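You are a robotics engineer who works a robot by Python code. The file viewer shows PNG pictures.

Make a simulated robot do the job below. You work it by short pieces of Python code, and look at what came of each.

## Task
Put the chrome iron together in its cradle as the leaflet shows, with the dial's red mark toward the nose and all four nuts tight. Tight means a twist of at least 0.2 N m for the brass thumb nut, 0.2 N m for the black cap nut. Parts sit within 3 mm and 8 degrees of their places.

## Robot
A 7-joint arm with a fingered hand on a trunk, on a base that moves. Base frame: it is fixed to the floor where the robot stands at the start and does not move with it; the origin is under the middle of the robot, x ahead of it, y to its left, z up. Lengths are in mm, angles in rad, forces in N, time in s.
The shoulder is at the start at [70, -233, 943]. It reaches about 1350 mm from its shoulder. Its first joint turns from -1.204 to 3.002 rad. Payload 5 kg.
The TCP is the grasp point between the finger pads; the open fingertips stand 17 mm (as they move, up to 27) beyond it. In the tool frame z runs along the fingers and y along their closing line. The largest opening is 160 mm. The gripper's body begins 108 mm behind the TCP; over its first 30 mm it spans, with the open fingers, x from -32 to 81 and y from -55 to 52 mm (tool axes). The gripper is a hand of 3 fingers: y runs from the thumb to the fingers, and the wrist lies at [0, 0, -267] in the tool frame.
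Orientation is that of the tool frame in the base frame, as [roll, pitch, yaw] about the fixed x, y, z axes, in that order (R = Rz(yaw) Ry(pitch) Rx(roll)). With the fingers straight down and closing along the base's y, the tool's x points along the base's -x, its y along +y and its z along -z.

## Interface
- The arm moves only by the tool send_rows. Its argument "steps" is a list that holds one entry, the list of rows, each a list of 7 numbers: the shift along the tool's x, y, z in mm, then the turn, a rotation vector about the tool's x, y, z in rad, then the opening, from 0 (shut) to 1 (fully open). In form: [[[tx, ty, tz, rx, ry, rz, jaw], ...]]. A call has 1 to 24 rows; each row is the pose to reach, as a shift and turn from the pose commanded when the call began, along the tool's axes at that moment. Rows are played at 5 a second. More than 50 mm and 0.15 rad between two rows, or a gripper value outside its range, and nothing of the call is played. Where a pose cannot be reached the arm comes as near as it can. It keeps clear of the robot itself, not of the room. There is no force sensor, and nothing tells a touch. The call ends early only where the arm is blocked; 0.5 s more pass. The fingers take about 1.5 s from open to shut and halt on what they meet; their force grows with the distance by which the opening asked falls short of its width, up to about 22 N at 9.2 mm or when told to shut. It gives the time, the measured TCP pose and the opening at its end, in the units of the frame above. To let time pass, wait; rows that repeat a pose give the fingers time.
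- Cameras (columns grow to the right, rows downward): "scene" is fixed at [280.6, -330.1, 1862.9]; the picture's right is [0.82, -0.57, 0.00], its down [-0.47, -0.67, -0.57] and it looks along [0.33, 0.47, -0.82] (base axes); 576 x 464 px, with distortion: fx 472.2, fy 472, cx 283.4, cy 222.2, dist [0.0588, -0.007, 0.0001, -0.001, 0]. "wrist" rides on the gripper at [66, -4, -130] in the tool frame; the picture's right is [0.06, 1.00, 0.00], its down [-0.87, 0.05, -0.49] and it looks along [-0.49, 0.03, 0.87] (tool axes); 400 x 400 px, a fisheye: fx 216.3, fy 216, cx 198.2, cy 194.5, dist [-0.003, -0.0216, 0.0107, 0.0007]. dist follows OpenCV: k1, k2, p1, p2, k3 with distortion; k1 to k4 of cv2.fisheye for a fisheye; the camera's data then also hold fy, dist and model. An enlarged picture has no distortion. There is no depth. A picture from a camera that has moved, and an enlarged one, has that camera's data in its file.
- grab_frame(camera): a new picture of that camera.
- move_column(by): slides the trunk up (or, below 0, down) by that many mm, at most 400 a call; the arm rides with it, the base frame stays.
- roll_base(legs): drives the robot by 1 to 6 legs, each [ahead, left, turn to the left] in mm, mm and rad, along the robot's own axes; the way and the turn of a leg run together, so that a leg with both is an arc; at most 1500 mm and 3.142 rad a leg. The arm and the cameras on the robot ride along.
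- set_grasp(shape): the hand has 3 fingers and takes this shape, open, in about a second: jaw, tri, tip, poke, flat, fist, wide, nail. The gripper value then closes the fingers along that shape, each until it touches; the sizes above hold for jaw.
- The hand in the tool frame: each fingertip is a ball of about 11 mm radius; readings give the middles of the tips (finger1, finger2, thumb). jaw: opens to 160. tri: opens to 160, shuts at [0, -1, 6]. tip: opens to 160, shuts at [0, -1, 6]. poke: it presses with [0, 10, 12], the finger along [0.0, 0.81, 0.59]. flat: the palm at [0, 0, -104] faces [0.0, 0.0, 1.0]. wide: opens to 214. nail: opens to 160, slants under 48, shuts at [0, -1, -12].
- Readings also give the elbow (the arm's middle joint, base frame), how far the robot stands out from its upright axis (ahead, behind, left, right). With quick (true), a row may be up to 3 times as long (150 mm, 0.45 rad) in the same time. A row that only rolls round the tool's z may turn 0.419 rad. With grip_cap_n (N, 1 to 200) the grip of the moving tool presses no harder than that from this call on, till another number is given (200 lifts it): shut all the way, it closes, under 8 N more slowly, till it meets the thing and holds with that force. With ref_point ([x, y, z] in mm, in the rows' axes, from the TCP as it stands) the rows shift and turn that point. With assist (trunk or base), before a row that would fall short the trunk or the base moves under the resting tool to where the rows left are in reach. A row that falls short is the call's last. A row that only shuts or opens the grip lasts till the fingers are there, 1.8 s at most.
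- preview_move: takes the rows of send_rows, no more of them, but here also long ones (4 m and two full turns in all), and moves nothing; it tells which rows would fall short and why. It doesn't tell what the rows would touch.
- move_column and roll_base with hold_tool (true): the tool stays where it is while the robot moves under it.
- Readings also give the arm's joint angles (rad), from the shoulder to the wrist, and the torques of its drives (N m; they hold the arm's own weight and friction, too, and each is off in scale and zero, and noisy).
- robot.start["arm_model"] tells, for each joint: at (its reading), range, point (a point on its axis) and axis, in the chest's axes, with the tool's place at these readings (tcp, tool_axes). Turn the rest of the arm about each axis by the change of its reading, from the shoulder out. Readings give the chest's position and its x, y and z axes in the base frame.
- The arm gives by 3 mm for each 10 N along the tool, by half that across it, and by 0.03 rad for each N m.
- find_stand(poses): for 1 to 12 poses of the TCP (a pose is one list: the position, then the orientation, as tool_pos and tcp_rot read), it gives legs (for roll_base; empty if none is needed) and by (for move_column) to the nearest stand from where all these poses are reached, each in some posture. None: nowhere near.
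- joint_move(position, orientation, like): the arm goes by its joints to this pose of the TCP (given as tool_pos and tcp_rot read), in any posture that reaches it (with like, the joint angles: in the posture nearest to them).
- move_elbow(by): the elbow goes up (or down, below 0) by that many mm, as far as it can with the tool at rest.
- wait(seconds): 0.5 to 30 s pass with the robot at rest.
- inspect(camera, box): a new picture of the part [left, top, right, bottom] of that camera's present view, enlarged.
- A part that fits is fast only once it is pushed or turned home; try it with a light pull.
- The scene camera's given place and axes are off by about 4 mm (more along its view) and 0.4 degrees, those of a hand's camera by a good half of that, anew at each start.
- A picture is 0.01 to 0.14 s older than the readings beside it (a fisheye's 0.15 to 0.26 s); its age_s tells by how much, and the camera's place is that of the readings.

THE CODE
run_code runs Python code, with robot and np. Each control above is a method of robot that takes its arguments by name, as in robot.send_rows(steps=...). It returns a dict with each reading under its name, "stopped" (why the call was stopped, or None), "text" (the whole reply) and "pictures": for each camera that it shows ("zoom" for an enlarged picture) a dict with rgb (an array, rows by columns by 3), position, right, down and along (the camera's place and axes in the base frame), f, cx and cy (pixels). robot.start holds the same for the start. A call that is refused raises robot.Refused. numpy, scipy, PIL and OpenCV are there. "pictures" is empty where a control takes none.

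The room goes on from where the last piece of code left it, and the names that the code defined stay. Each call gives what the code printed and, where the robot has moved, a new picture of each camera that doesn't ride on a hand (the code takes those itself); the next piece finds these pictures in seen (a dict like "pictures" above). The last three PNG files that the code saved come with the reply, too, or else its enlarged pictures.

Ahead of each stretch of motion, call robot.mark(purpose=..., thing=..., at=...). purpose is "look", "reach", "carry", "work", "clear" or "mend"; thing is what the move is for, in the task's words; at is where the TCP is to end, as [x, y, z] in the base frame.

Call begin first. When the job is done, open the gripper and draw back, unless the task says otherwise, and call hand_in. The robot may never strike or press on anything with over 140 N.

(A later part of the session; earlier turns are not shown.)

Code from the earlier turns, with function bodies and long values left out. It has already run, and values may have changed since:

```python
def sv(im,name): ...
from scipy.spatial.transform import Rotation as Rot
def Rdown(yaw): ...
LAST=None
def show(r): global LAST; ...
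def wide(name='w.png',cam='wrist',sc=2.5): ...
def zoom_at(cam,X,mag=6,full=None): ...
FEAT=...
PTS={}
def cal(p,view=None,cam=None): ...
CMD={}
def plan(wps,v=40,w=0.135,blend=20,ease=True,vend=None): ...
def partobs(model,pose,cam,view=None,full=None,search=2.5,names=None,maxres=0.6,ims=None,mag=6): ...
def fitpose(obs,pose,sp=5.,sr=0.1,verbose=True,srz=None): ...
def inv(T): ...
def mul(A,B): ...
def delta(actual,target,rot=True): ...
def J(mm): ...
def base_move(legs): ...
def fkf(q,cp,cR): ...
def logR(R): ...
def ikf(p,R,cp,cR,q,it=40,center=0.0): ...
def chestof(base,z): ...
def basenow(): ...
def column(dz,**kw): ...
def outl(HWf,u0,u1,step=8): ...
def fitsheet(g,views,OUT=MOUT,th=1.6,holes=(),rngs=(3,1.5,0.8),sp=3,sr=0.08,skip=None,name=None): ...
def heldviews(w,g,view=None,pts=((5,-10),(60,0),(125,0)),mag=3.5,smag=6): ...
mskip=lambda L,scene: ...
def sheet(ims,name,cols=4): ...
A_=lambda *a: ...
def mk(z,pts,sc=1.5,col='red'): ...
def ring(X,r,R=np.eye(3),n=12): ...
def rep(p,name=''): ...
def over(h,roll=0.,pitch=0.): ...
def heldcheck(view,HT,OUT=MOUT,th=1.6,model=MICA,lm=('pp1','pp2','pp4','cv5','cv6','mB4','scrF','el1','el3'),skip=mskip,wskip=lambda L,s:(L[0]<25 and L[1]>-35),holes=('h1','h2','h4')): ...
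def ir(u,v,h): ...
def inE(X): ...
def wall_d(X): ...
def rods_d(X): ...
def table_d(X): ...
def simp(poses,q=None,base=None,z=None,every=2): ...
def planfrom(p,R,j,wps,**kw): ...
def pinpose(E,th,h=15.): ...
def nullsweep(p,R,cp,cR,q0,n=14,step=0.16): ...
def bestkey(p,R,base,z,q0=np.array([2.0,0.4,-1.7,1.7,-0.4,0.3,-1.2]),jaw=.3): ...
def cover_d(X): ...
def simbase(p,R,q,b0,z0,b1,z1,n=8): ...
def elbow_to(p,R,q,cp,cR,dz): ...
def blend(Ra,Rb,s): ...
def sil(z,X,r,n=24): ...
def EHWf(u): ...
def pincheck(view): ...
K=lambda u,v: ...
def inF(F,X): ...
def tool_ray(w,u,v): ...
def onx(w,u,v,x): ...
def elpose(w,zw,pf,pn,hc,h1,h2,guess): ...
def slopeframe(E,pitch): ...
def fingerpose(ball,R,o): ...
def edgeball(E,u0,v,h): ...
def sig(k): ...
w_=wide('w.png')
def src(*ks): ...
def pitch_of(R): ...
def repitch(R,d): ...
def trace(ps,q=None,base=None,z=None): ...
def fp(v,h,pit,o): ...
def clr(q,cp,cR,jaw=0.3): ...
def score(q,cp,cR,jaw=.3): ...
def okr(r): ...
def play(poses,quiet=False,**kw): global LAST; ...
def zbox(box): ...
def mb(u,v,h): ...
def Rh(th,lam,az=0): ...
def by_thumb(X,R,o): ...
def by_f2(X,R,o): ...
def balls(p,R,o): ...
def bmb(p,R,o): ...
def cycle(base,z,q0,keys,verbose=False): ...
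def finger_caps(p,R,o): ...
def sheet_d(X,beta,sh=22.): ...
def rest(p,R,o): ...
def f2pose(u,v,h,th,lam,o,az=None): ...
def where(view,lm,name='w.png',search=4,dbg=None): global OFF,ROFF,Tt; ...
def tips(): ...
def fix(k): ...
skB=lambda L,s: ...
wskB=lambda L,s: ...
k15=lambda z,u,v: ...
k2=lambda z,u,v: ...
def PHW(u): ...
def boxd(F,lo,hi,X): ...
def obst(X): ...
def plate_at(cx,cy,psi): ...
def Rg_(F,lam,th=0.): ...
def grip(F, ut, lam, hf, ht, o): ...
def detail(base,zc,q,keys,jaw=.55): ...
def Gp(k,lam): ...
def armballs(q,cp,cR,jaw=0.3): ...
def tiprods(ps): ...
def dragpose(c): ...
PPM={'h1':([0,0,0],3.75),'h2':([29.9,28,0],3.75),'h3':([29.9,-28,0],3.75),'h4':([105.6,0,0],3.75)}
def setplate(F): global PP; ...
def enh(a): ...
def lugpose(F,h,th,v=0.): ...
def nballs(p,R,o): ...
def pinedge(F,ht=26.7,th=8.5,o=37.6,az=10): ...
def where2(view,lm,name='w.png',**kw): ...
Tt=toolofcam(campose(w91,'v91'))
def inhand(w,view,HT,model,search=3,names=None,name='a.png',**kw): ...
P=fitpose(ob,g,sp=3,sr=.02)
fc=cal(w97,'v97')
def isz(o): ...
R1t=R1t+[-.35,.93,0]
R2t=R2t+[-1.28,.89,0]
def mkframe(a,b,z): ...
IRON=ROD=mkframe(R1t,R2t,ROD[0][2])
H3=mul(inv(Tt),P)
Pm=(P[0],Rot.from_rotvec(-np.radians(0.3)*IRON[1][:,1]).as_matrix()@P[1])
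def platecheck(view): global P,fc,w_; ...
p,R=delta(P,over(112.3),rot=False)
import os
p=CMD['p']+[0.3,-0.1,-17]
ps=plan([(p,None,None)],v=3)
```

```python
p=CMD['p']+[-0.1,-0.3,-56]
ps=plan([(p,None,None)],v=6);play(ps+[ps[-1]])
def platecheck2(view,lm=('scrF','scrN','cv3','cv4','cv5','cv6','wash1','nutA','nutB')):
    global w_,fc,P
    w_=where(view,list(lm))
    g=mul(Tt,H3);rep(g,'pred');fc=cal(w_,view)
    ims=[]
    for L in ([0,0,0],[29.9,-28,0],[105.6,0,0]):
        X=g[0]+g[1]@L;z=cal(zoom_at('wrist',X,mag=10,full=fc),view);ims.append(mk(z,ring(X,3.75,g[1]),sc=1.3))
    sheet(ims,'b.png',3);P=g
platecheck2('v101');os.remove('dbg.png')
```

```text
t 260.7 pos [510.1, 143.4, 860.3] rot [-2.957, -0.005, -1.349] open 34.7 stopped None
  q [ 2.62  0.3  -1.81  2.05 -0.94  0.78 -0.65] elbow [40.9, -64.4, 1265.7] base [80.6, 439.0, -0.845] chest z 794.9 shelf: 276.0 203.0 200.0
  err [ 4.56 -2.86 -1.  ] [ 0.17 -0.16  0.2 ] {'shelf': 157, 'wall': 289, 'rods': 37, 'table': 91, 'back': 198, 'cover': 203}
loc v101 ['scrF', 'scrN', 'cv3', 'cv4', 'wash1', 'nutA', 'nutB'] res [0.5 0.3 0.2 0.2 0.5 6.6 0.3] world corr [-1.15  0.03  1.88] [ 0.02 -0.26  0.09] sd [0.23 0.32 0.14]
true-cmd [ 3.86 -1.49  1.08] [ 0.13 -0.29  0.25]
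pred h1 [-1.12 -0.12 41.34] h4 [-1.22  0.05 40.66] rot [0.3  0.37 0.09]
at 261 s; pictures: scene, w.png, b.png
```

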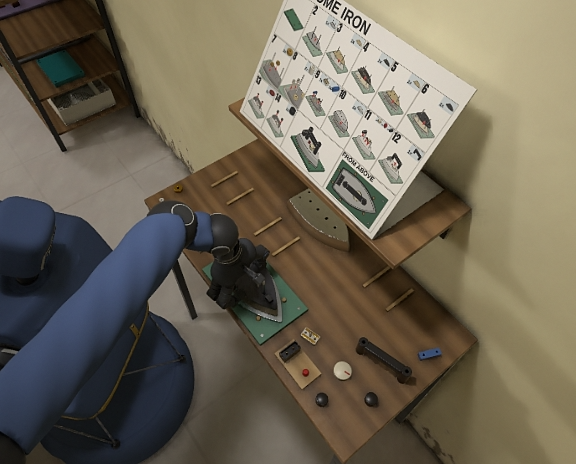

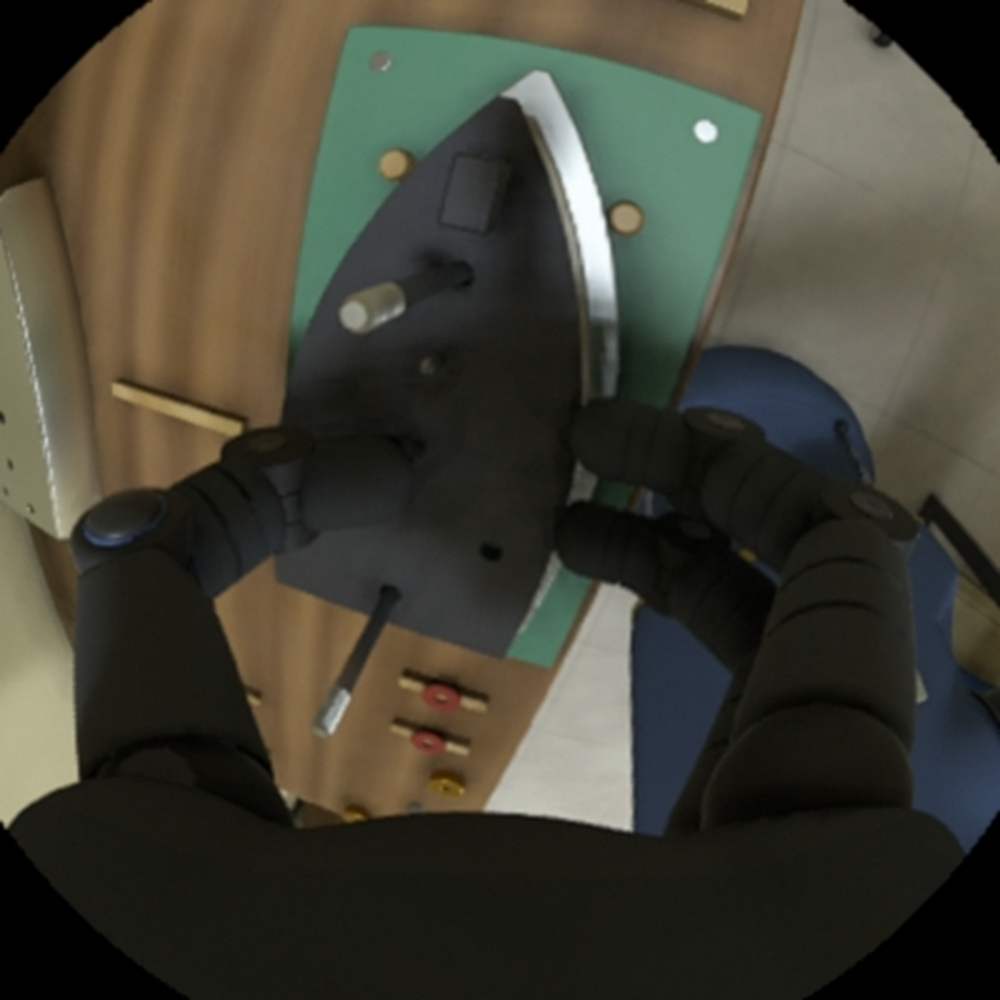

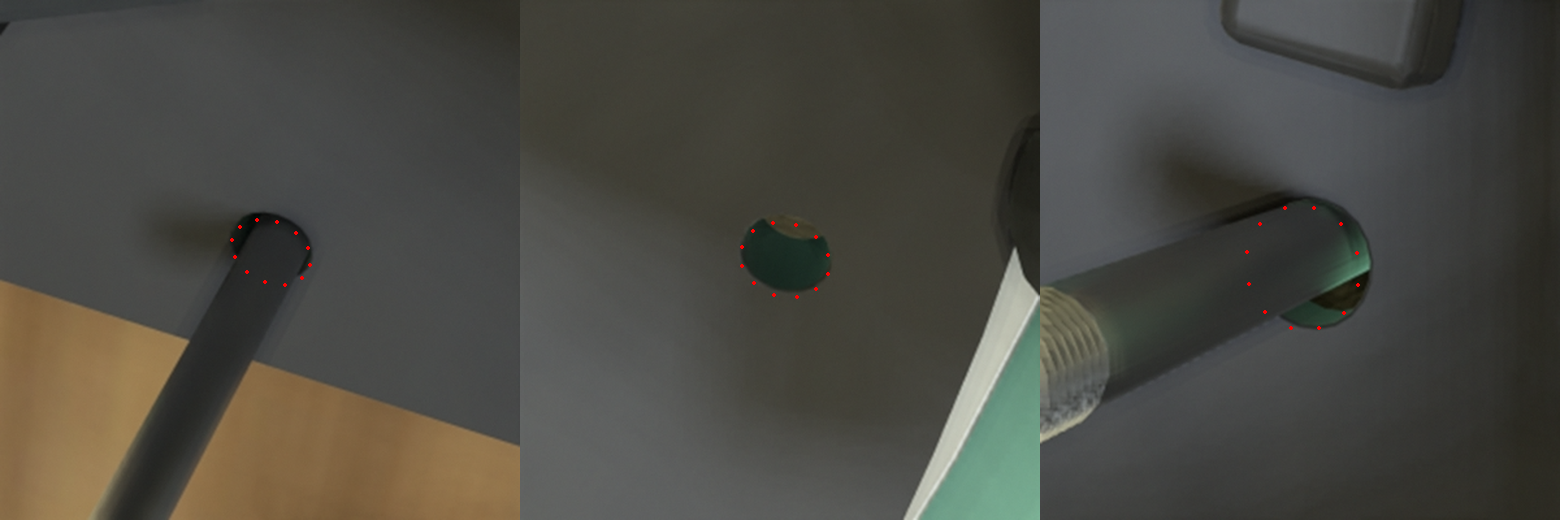

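```python
p=CMD['p']+[0.0,-0.6,-26.5]
ps=plan([(p,None,None)],v=4);play(ps+[ps[-1]])
platecheck2('v102',lm=('scrF','scrN','cv3','cv4','wash1','wash2'));os.remove('dbg.png')
```

```text
t 262.6 pos [511.1, 143.2, 836.9] rot [-2.959, -0.005, -1.348] open 34.7 stopped None
  q [ 2.6   0.29 -1.81  2.08 -0.93  0.73 -0.64] elbow [54.2, -75.7, 1259.7] base [80.6, 439.0, -0.845] chest z 795.0 shelf: 271.0 204.0 203.0
  err [ 5.56 -2.46  2.1 ] [ 0.15 -0.05  0.26] {'shelf': 157, 'wall': 288, 'rods': 33, 'table': 67, 'back': 201, 'cover': 192}
loc v102 ['scrF', 'scrN', 'wash1', 'wash2'] res [0.1 0.1 0.  0. ] world corr [1.51 0.21 0.  ] [0.13 0.04 0.14] sd [0.58 0.34 0.11]
true-cmd [ 4.92 -1.05  1.1 ] [0.15 0.06 0.38]
pred h1 [-0.96  0.79 14.77] h4 [-1.07  1.2  14.03] rot [-0.04  0.4   0.22]
at 263 s; pictures: scene, w.png, b.png
```

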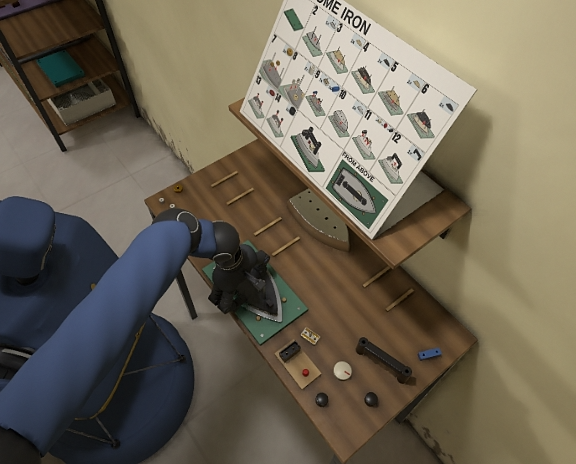

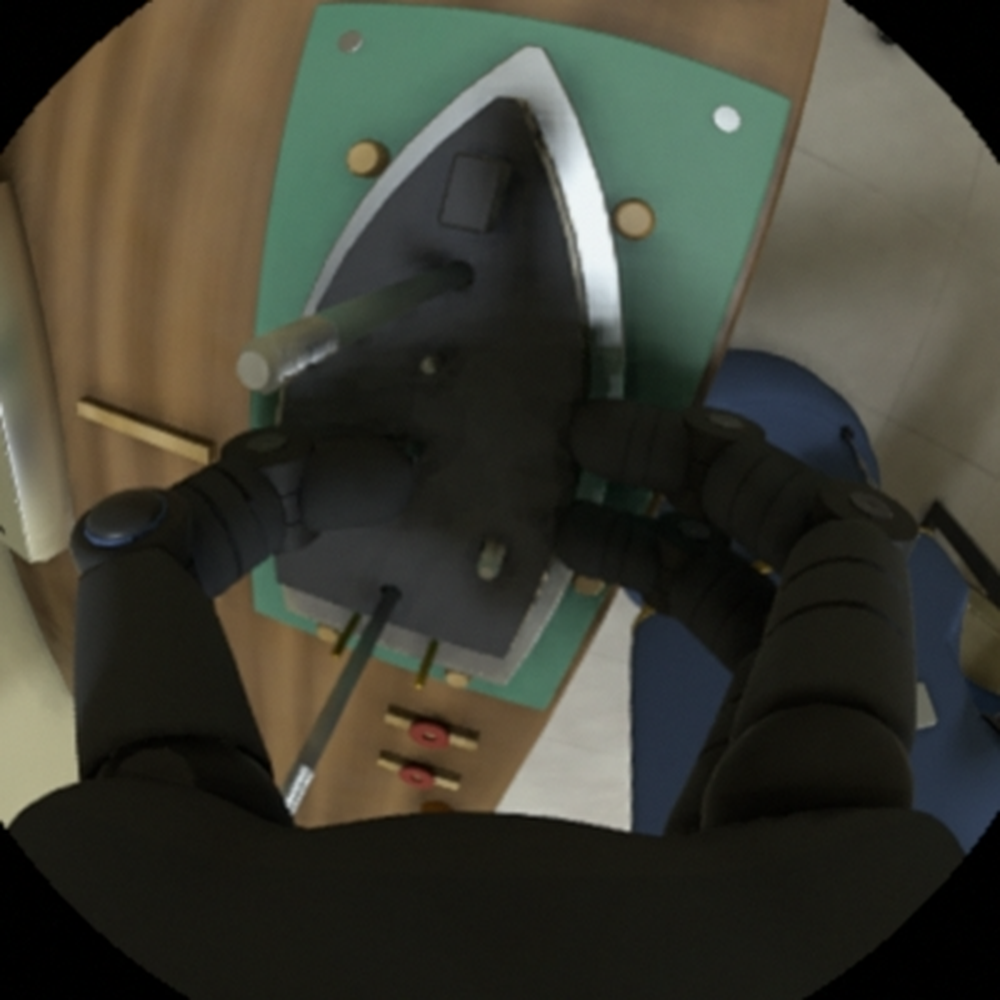

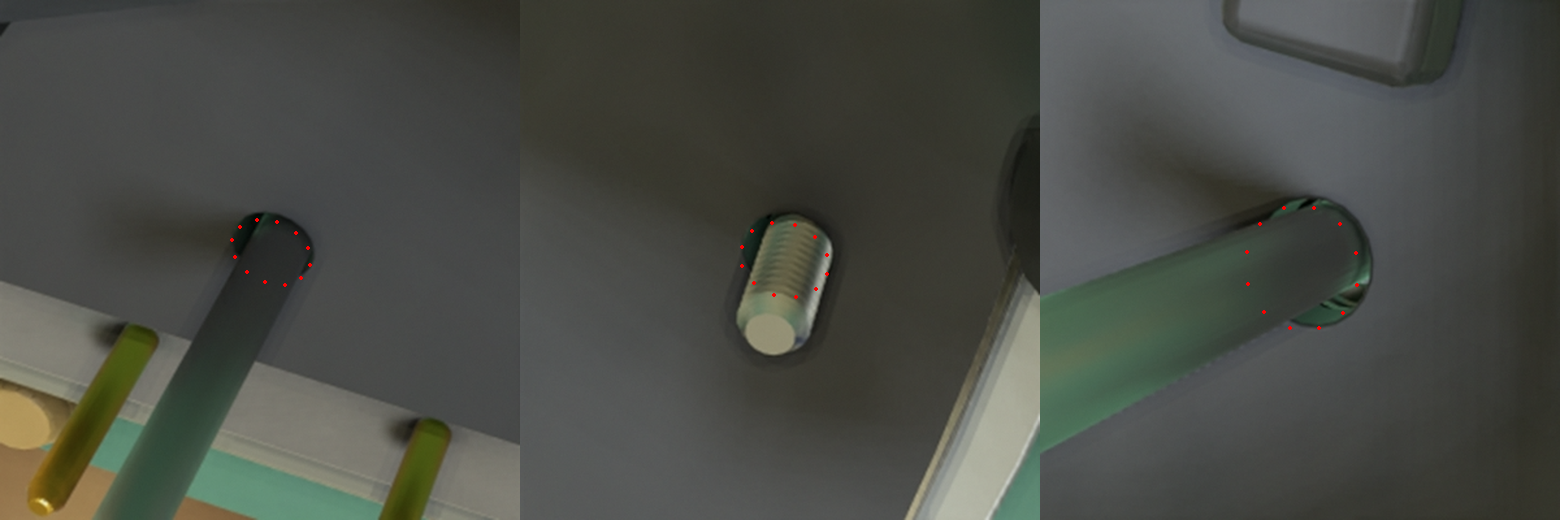

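```python
print(PTS['nutA'],PTS['nutB'],FEAT['nutA'] if 'nutA' in FEAT else None)
SNw,SFw=ir(29.8,-28,25.6),ir(29.8,28,25.6);print(SNw,SFw)
D=lambda a:Rdown(np.radians(a))
q0=np.array(LAST['joint angles'])
k0=(CMD['p'].copy(),CMD['R'])
nA,nB=PTS['nutA'],PTS['nutB']
keys=[k0,(k0[0]+[0,0,115],k0[1]),(nB+[0,0,60],D(-75)),(nB+[0,0,5],D(-75)),(nB+[0,0,140],D(-75)),(SNw+[0,0,120],D(-75)),(SNw+[0,0,5],D(-75)),(SNw+[0,0,5],D(-162)),(SNw+[0,0,120],D(-162)),
(nA+[0,0,60],D(-75)),(nA+[0,0,5],D(-75)),(nA+[0,0,140],D(-45)),(SFw+[0,0,120],D(15)),(SFw+[0,0,5],D(15)),(SFw+[0,0,5],D(-75))]
cycle(basenow(),795,q0,keys,verbose=True)[0]
```

```text
[525.   533.1  811.47] [470.91 416.63 811.42] (array([525.  , 533.1 , 811.47]), 3)
[499.78 172.83 845.05] [555.73 175.16 845.05]
[ 2.71  0.3  -1.82  1.92 -1.    0.93 -0.76] {'shelf': 132, 'wall': 296, 'rods': 88, 'table': 178, 'back': 187, 'cover': 259, 'm': 25} [  11.  -28. 1291.]
[ 2.68 -0.03 -1.49  1.97 -0.93  0.98 -0.28] {'shelf': 134, 'wall': 307, 'rods': 150, 'table': 109, 'back': 233, 'cover': 248, 'm': 23} [ 153.   83. 1299.]
[ 2.62 -0.05 -1.49  2.03 -0.9   0.88 -0.22] {'shelf': 138, 'wall': 307, 'rods': 133, 'table': 54, 'back': 242, 'cover': 233, 'm': 20} [ 185.   72. 1282.]
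[ 2.78  0.   -1.51  1.85 -0.98  1.14 -0.4 ] {'shelf': 134, 'wall': 307, 'rods': 199, 'table': 189, 'back': 219, 'cover': 287, 'm': 18} [ 108.  113. 1323.]
[ 2.82  0.15 -1.93  1.82 -1.02  1.16 -0.89] {'shelf': 112, 'wall': 290, 'rods': 84, 'table': 203, 'back': 196, 'cover': 250, 'm': 14} [  40.   61. 1324.]
[ 2.67  0.17 -1.87  1.99 -0.94  0.94 -0.72] {'shelf': 117, 'wall': 290, 'rods': 15, 'table': 88, 'back': 208, 'cover': 185, 'm': 29} [  81.   -5. 1289.]
[ 2.54  0.19 -1.72  1.97 -1.17  0.88  0.74] {'shelf': 117, 'wall': 321, 'rods': 0, 'table': 88, 'back': 218, 'cover': 242, 'm': 29} [ 111.  -55. 1252.]
[ 2.7   0.17 -1.77  1.79 -1.28  1.09  0.52] {'shelf': 125, 'wall': 321, 'rods': 80, 'table': 203, 'back': 206, 'cover': 297, 'm': 18} [  72.   12. 1299.]
[ 2.77 -0.23 -1.48  1.76 -0.83  1.04 -0.2 ] {'shelf': 130, 'wall': 247, 'rods': 256, 'table': 109, 'back': 247, 'cover': 286, 'm': 3} [ 199.  199. 1300.]
[ 2.71 -0.26 -1.49  1.82 -0.81  0.93 -0.15] {'shelf': 134, 'wall': 247, 'rods': 245, 'table': 54, 'back': 257, 'cover': 261, 'm': 0} [ 230.  190. 1283.]
[ 2.92 -0.18 -1.57  1.66 -0.7   1.22 -0.72] {'shelf': 97, 'wall': 257, 'rods': 272, 'table': 190, 'back': 227, 'cover': 330, 'm': 4} [ 136.  236. 1327.]
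[ 3.01 -0.03 -2.3   1.75 -0.26  1.26 -2.08] {'shelf': 31, 'wall': 227, 'rods': 84, 'table': 203, 'back': 199, 'cover': 254, 'm': -4} [  52.  191. 1348.]
[ 2.93 -0.05 -2.28  1.91 -0.25  1.05 -2.04] {'shelf': 61, 'wall': 227, 'rods': 11, 'table': 88, 'back': 210, 'cover': 176, 'm': 3} [  88.  167. 1338.]
[ 2.77  0.04 -2.07  1.89 -0.67  1.   -0.65] {'shelf': 61, 'wall': 234, 'rods': 27, 'table': 88, 'back': 215, 'cover': 135, 'm': 19} [ 104.   77. 1315.]
at 263 s; pictures: none, as the robot has not moved
```

```python
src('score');print(LAST['text'][-900:])
bd=[(466,521,812),(481,486,812)]
KS=[(nB+[0,0,5],D(-75)),(nA+[0,0,5],D(-75)),(SNw+[0,0,5],D(-75)),(SNw+[0,0,5],D(-162)),(SFw+[0,0,5],D(15)),(SFw+[0,0,5],D(-75)),(np.array(bd[0],float),D(-75)),(SFw+[0,0,120],D(15)),(np.array([571,-31,815.]),D(-75))]
import time;t0=time.time()
for b in [(80,439,-.845),(80,439,-.6),(80,439,-.4),(80,439,-.2),(80,439,0),(80,439,.3)]:
    for z in (795,):
        r=[bestkey(p,R,b,z,q0=np.array([2.3,0.3,-1.8,2,-.9,.8,-.6])) for p,R in KS]
        print(b,z,[int(s) for s,q in r],r[2][1],r[4][1])
print(time.time()-t0)
```

```text
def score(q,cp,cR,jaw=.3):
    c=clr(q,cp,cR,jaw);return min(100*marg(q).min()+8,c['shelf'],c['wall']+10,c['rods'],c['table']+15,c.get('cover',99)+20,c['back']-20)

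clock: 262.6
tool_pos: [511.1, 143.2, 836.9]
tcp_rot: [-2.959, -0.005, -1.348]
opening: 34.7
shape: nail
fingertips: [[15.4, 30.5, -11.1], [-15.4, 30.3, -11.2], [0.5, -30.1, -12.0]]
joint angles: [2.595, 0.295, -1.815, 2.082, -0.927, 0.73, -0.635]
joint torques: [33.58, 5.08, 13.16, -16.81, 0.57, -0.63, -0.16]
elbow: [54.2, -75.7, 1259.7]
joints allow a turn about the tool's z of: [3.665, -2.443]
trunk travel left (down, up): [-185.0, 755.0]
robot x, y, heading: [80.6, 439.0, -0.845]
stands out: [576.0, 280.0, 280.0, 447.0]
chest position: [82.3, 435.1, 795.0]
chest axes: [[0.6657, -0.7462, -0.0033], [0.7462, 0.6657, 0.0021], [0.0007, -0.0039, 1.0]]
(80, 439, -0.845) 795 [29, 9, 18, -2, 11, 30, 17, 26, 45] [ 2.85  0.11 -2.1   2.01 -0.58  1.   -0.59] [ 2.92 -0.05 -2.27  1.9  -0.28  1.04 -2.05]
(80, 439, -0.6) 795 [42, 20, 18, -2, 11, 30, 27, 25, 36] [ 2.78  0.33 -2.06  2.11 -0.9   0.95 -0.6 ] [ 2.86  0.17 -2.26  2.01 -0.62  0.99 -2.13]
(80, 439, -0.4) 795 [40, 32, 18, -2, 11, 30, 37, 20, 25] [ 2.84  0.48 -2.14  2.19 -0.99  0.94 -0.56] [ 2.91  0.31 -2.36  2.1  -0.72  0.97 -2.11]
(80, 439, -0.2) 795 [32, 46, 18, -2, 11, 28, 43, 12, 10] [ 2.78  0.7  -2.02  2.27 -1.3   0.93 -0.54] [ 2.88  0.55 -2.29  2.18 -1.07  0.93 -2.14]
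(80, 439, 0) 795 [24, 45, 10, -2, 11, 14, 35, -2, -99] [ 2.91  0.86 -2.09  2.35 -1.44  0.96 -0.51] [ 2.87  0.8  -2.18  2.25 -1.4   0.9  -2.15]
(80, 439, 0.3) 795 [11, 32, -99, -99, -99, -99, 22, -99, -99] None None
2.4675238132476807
at 263 s; pictures: none, as the robot has not moved
```

```python
keys2=[(nB+[0,0,140],D(-75)),(nB+[0,0,5],D(-75)),(SNw+[0,0,120],D(-75)),(SNw+[0,0,5],D(-75)),(SNw+[0,0,5],D(-162)),(SNw+[0,0,120],D(-162)),
(nA+[0,0,5],D(-75)),(SFw+[0,0,120],D(15)),(SFw+[0,0,5],D(15)),(SFw+[0,0,5],D(-75)),(SFw+[0,0,120],D(-75)),(np.array([466,521,812.]),D(-75)),(np.array([510,231,950.]),D(-75)),(np.array([571,-31,815.]),D(-75))]
for h in (-.845,-.7,-.55,-.4):
  for z in (795,900,1000,1100):
    b=(80.6,439,h);cp,cR=chestof(b,z)
    q,e=ikf(*keys2[0],cp,cR,q0,center=0.15)
    w,qe,els=cycle(b,z,q,keys2);print(h,z,w,q)
```

```text
-0.845 795 {'shelf': 31, 'wall': 225, 'rods': 0, 'table': 50, 'back': 201, 'cover': 135, 'm': 0} [ 2.75 -0.01 -1.47  1.84 -1.05  1.12 -0.44]
-0.845 900 {'shelf': 31, 'wall': 225, 'rods': 0, 'table': 50, 'back': 210, 'cover': 135, 'm': -8} [ 2.63 -0.04 -1.47  2.   -0.95  0.93 -0.26]
-0.845 1000 {'shelf': 31, 'wall': 225, 'rods': 0, 'table': 50, 'back': 222, 'cover': 135, 'm': -17} [ 2.54 -0.1  -1.52  2.1  -0.88  0.75 -0.17]
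-0.845 1100 {'shelf': 31, 'wall': 225, 'rods': 0, 'table': 50, 'back': 238, 'cover': 135, 'm': -27} [ 2.43 -0.19 -1.59  2.17 -0.87  0.55 -0.11]
-0.7 795 {'shelf': 31, 'wall': 225, 'rods': 0, 'table': 50, 'back': 225, 'cover': 135, 'm': 1} [ 2.74  0.07 -1.52  1.88 -1.08  1.11 -0.37]
-0.7 900 {'shelf': 31, 'wall': 225, 'rods': 0, 'table': 50, 'back': 238, 'cover': 135, 'm': 0} [ 2.61  0.04 -1.51  2.04 -0.98  0.92 -0.2 ]
-0.7 1000 {'shelf': 31, 'wall': 225, 'rods': 0, 'table': 50, 'back': 252, 'cover': 135, 'm': -8} [ 2.51 -0.02 -1.56  2.15 -0.92  0.74 -0.1 ]
-0.7 1100 {'shelf': 31, 'wall': 225, 'rods': 0, 'table': 50, 'back': 268, 'cover': 135, 'm': -17} [ 2.39 -0.1  -1.63  2.22 -0.9   0.54 -0.04]
-0.55 795 {'shelf': 31, 'wall': 225, 'rods': 0, 'table': 50, 'back': 253, 'cover': 135, 'm': 0} [ 2.73  0.15 -1.58  1.93 -1.1   1.11 -0.3 ]
-0.55 900 {'shelf': 31, 'wall': 225, 'rods': 0, 'table': 50, 'back': 268, 'cover': 135, 'm': 9} [ 2.6   0.13 -1.56  2.09 -1.01  0.92 -0.13]
-0.55 1000 {'shelf': 31, 'wall': 225, 'rods': 0, 'table': 50, 'back': 284, 'cover': 135, 'm': 1} [ 2.49  0.08 -1.6   2.21 -0.94  0.73 -0.02]
-0.55 1100 {'shelf': 31, 'wall': 225, 'rods': 0, 'table': 50, 'back': 301, 'cover': 135, 'm': -7} [ 2.38 -0.   -1.67  2.28 -0.92  0.53  0.04]
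-0.4 795 {'shelf': 31, 'wall': 225, 'rods': 0, 'table': 50, 'back': 284, 'cover': 135, 'm': -2} [ 2.74  0.23 -1.63  1.99 -1.13  1.11 -0.24]
-0.4 900 {'shelf': 31, 'wall': 225, 'rods': 0, 'table': 50, 'back': 301, 'cover': 135, 'm': 14} [ 2.6   0.23 -1.6   2.15 -1.03  0.92 -0.05]
-0.4 1000 {'shelf': 31, 'wall': 225, 'rods': 0, 'table': 50, 'back': 318, 'cover': 135, 'm': 11} [ 2.49  0.18 -1.64  2.27 -0.96  0.73  0.06]
-0.4 1100 {'shelf': 31, 'wall': 225, 'rods': 0, 'table': 50, 'back': 333, 'cover': 135, 'm': 2} [ 2.38  0.1  -1.72  2.34 -0.93  0.52  0.12]
at 263 s; pictures: none, as the robot has not moved
```

```python
for h in (-.845,-.7,-.6,-.48): print(h,clr(q0,*chestof((80.6,439,h),903),.3),fkf(q0,*chestof((80.6,439,h),903))[0])
robot.mark(purpose='clear',thing='pressure plate',at=[511,143,945])
p=CMD['p']+[0,0,-1.3]
play([(p,CMD['R'],J(27)),(p,CMD['R'],J(33)),(p,CMD['R'],J(40)),(p,CMD['R'],J(45)),(p+[0,0,1],CMD['R'],J(45)),(p+[0,0,5],CMD['R'],J(45)),(p+[0,0,12],CMD['R'],J(45))])
w=wide('w.png')
```

```text
-0.845 {'shelf': 130, 'wall': 290, 'rods': 87, 'table': 176, 'back': 199, 'cover': 252} [507.75 149.19 948.14]
-0.7 {'shelf': 93, 'wall': 252, 'rods': 69, 'table': 175, 'back': 243, 'cover': 217} [545.14 213.95 948.14]
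-0.6 {'shelf': 74, 'wall': 231, 'rods': 55, 'table': 175, 'back': 275, 'cover': 207} [565.29 261.45 948.14]
-0.48 {'shelf': 52, 'wall': 213, 'rods': 76, 'table': 175, 'back': 313, 'cover': 203} [583.06 320.75 948.14]
t 265.1 pos [509.8, 143.5, 846.1] rot [-2.959, -0.005, -1.348] open 46.9 stopped None
  q [ 2.61  0.3  -1.82  2.07 -0.93  0.75 -0.64] elbow [43.8, -68.1, 1259.0] base [80.6, 439.0, -0.845] chest z 794.4 shelf: 274.0 204.0 203.0
  err [ 4.26 -2.16  0.6 ] [ 0.15 -0.05  0.26] {'shelf': 158, 'wall': 289, 'rods': 37, 'table': 76, 'back': 199, 'cover': 197}
at 265 s; pictures: scene, w.png
```

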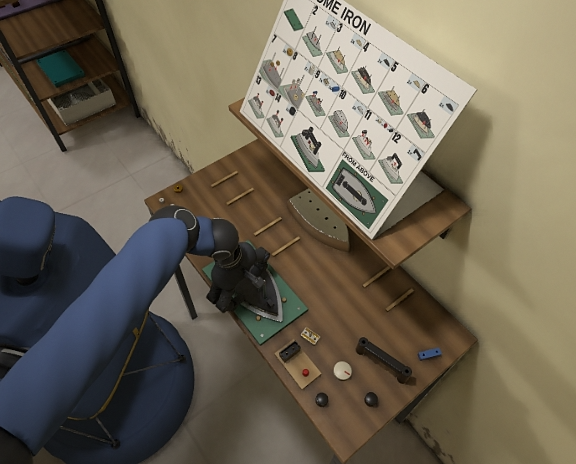

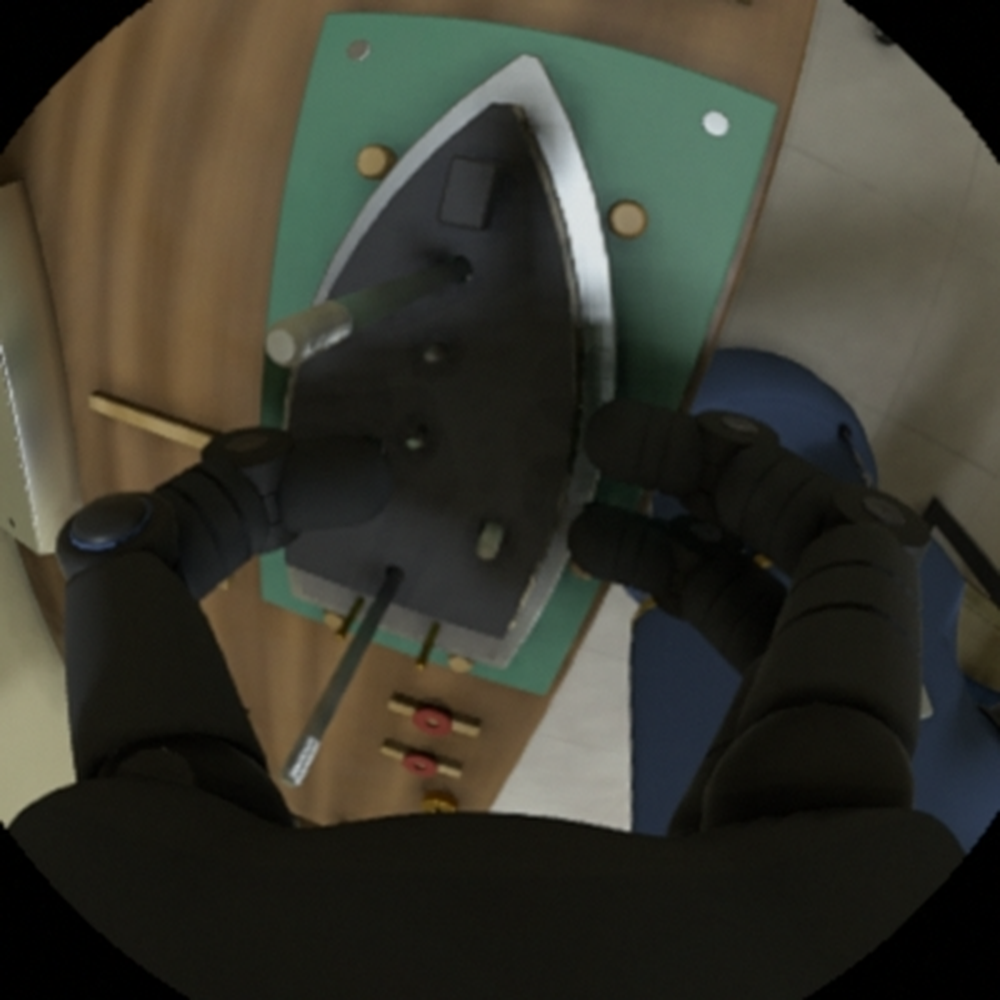

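```python
w103=where('v103',['scrF','scrN','wash1','wash2','cv1','cv2'])
fc=cal(w103,'v103')
IP={'SN':ir(29.8,-28,25.6),'SF':ir(29.8,28,25.6),'p1':ir(56.8,0,22.2),'p2':ir(82.7,0,22.2),'R1':R1t,'R2':R2t,'eN':ir(-27.9,-16,26.6),'eF':ir(-27.9,16,26.6)}
Z103={n:cal(zoom_at('wrist',X,mag=14,full=fc),'v103') for n,X in IP.items()}
sheet([mk(Z103[n],ring(X,2 if n[0] in 'SR' else 1.2),sc=1.1) for n,X in IP.items()],'b.png',4)
os.remove('w.png')
column(105)
```

```text
loc v103 ['scrF', 'scrN', 'wash1', 'wash2', 'cv1'] res [0.4 0.4 0.2 0.1 0.4] world corr [-1.23 -0.84 -1.29] [ 0.09 -0.16 -0.02] sd [0.2  0.35 0.11]
true-cmd [ 3.76 -1.51 -0.62] [ 0.2  -0.21  0.3 ]
t 266.9 pos [509.1, 141.5, 950.3] rot [-2.959, -0.005, -1.348] open 46.9 stopped None
  q [ 2.61  0.3  -1.82  2.07 -0.92  0.75 -0.64] elbow [44.6, -68.6, 1367.6] base [80.6, 439.0, -0.845] chest z 898.6 shelf: 302.0 217.0 184.0
at 267 s; pictures: scene, dbg.png, b.png
```

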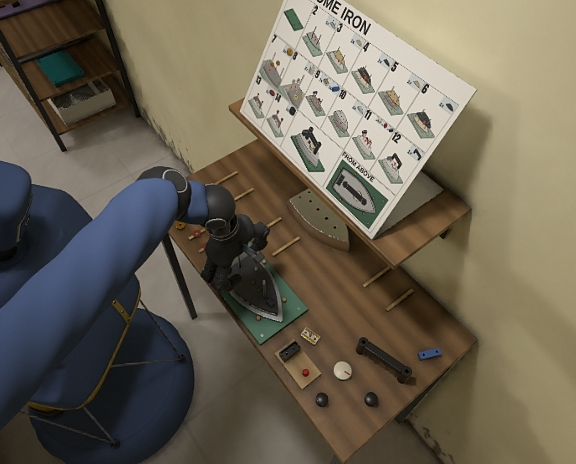

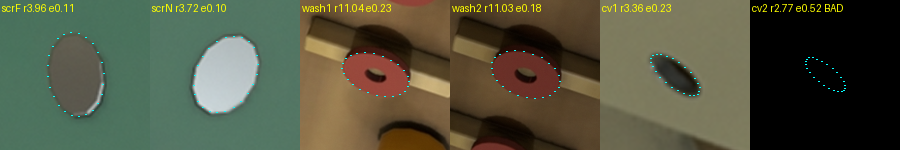

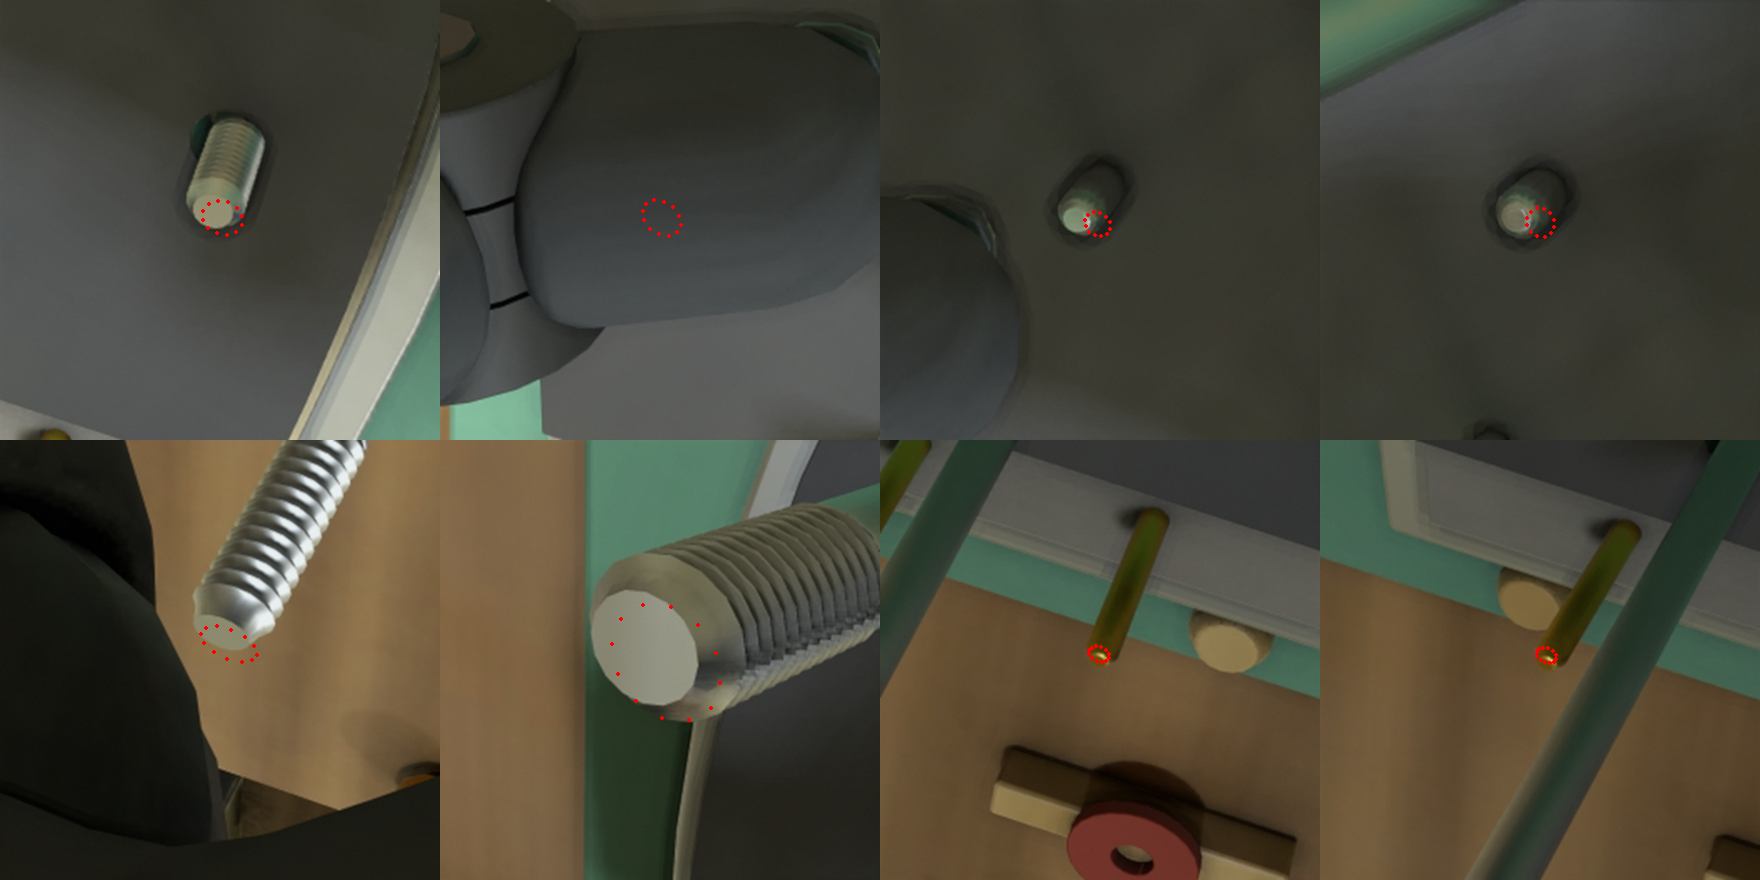

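```python
w104=where('v104',['scrF','scrN','cv3','cv4','cv5','cv6','wash1','wash2','nutA','nutB'])
fc=cal(w104,'v104')
Z104={n:cal(zoom_at('wrist',X,mag=16,full=fc),'v104') for n,X in IP.items()}
Z104b={n:cal(zoom_at('wrist',X,mag=12,full=fc),'v104') for n,X in dict(nB=nB,nA=nA,b1=np.array([466,521,808.]),b2=np.array([481,486,808.])).items()}
sheet([mk(Z104[n],ring(X,2 if n[0] in 'SR' else 1.2),sc=1.1) for n,X in IP.items()]+[mk(z,[],sc=1.1) for z in Z104b.values()],'b.png',4)
os.remove('w.png');os.remove('dbg.png')
robot.mark(purpose='reach',thing='brass thumb nut',at=[471,417,817])
base_move([[0,0,0.345]])
r=show(robot.set_grasp(shape='tri'));CMD['jaw']=1.0;print(r['fingertips'],r['shape'])
```

```text
loc v104 ['scrF', 'scrN', 'cv3', 'cv4', 'cv5', 'cv6', 'wash1', 'wash2', 'nutA', 'nutB'] res [0.1 0.  0.2 0.1 0.2 0.1 0.2 0.2 0.1 0.2] world corr [-0.34  1.01 -0.47] [-0.01 -0.1   0.02] sd [0.33 0.37 0.15]
true-cmd [ 4.01 -2.05 -1.22] [ 0.11 -0.12  0.32]
t 268.4 pos [584.1, 305.8, 950.7] rot [-2.959, -0.007, -0.999] open 46.9 stopped None
  q [ 2.61  0.3  -1.82  2.07 -0.92  0.75 -0.64] elbow [219.1, -50.5, 1369.5] base [77.7, 437.4, -0.495] chest z 897.9 shelf: 232.0 138.0 102.0
  err [ 6.63 -1.75  1.  ]
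t 269.3 pos [584.5, 305.5, 950.5] rot [-2.959, -0.007, -1.001] open 154.8 stopped None
  q [ 2.61  0.3  -1.82  2.07 -0.92  0.75 -0.64] elbow [219.8, -47.9, 1363.9] base [77.7, 437.4, -0.497] chest z 897.9 shelf: 232.0 138.0 102.0
[[15.4, 88.3, 7.1], [-15.4, 90.0, 6.8], [0.0, -87.9, 5.9]] tri
at 269 s; pictures: scene, b.png
```

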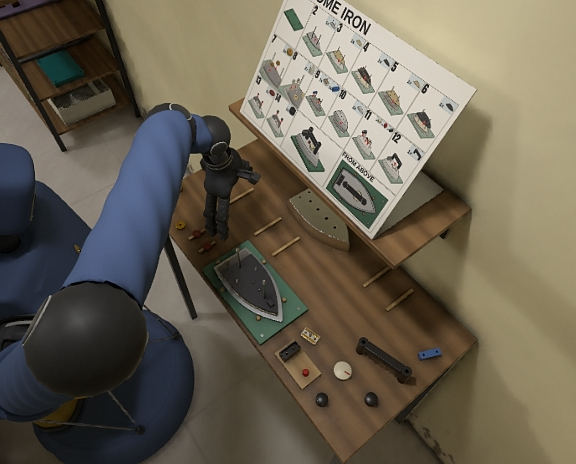

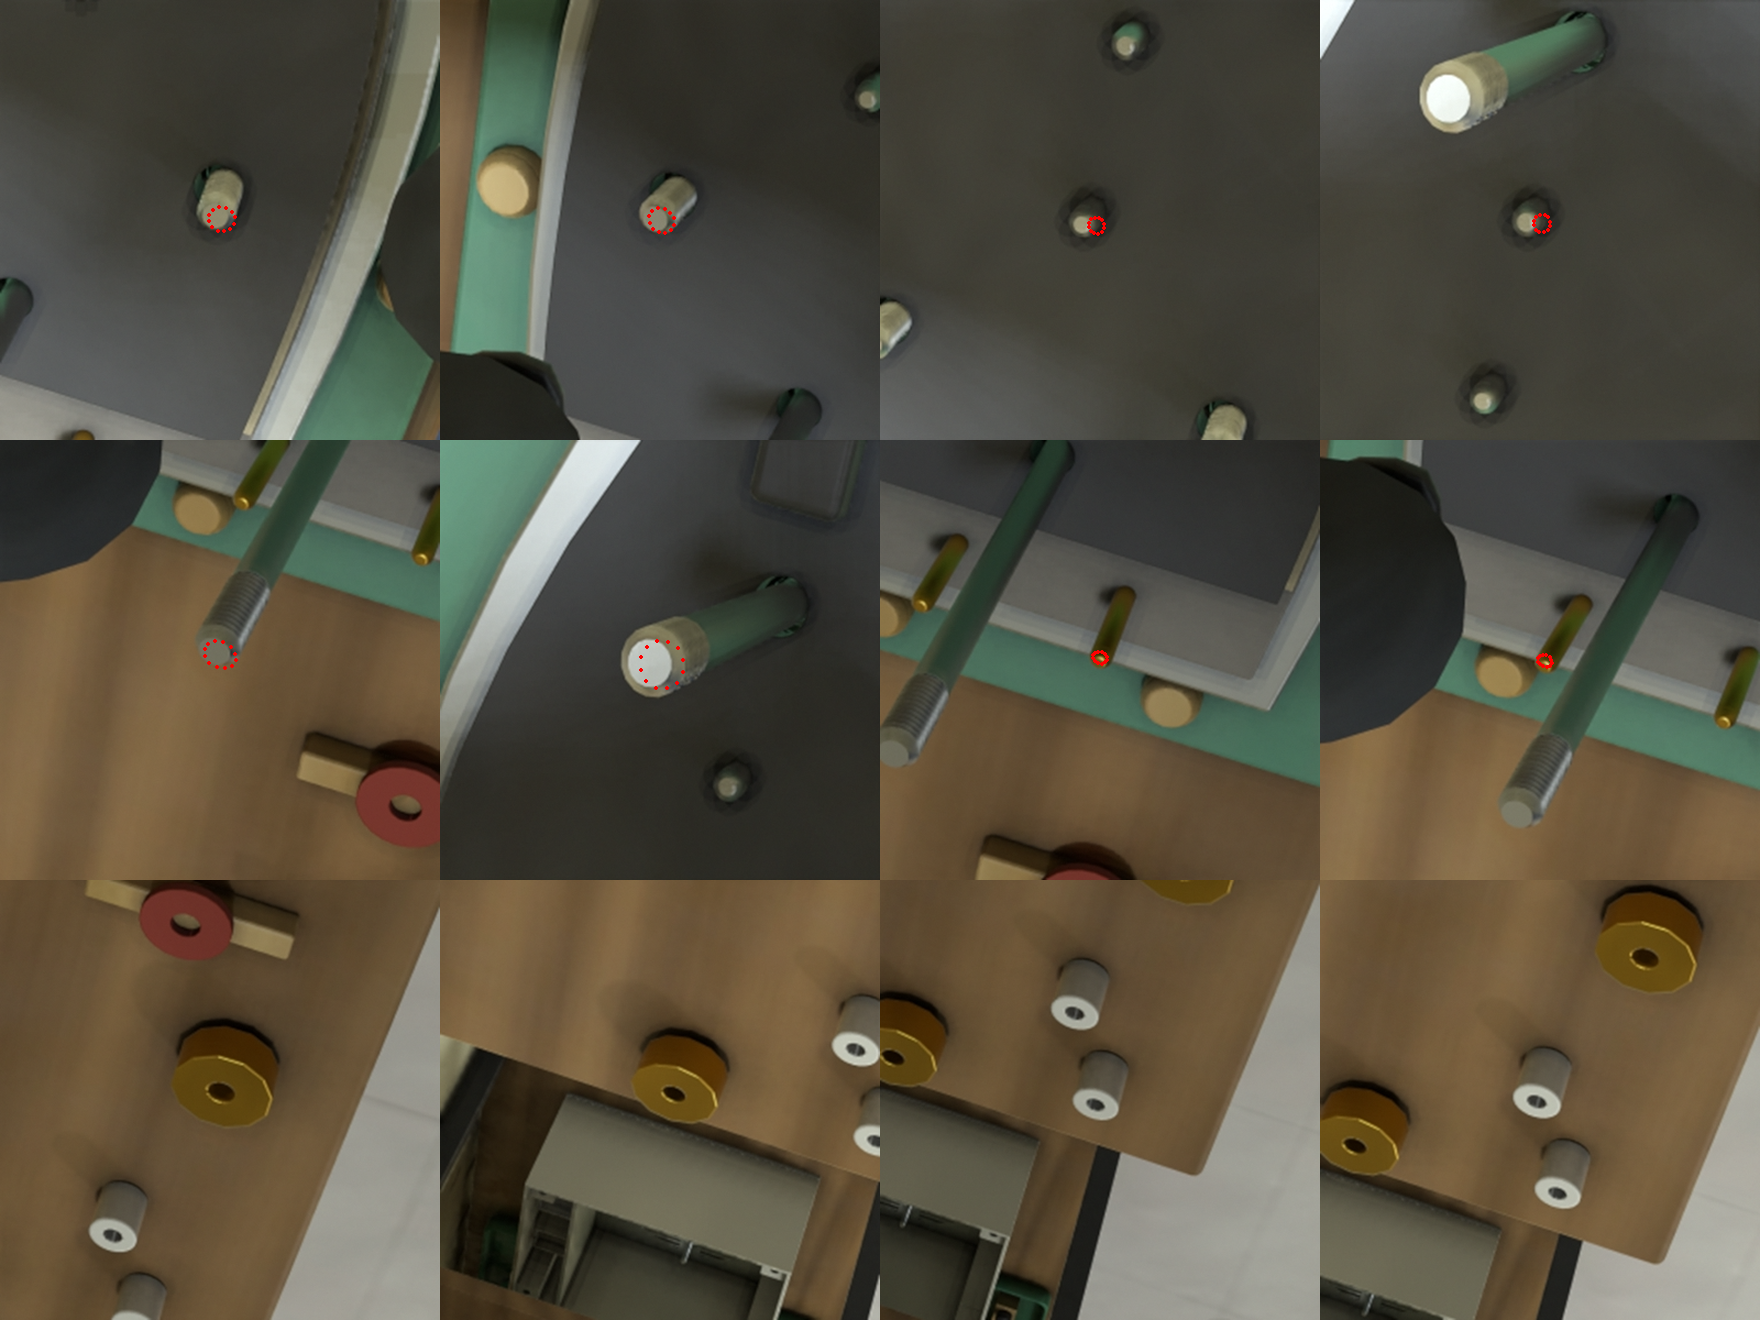

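```python
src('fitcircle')
ZS105={n:cal(zoom_at('scene',X,mag=24)) for n,X in IP.items()}
sheet([mk(ZS105[n],ring(X,2 if n[0] in 'SR' else 1.2),sc=0.8) for n,X in IP.items()],'b.png',4)
zi=cal(zoom_at('scene',ir(55,0,20),mag=5.5));sv(mk(zi,[],sc=1.8),'a.png')
print(ZS105['SN']['rgb'].shape)
```

```text
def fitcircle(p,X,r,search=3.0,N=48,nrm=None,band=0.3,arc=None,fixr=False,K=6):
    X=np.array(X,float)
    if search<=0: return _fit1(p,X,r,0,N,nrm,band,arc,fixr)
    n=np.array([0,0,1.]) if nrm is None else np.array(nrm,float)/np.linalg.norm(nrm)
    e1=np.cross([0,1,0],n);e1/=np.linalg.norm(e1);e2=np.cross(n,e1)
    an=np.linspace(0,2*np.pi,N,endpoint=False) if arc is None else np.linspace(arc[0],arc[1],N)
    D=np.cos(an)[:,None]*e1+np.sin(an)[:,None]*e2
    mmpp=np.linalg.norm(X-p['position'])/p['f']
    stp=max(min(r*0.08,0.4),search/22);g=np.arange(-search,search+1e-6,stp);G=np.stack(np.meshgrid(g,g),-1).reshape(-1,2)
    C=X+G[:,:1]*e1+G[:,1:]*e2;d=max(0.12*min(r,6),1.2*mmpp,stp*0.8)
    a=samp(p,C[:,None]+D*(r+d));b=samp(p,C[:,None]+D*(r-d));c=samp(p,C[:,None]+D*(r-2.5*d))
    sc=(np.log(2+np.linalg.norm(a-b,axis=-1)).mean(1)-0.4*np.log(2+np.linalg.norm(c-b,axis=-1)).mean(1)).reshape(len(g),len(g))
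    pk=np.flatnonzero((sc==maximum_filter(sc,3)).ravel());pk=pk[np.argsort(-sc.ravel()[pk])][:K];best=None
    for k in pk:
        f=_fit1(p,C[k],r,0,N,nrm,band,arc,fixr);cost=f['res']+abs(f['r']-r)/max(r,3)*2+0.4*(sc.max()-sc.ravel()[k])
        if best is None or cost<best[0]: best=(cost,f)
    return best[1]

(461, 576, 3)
at 269 s; pictures: b.png, a.png
```

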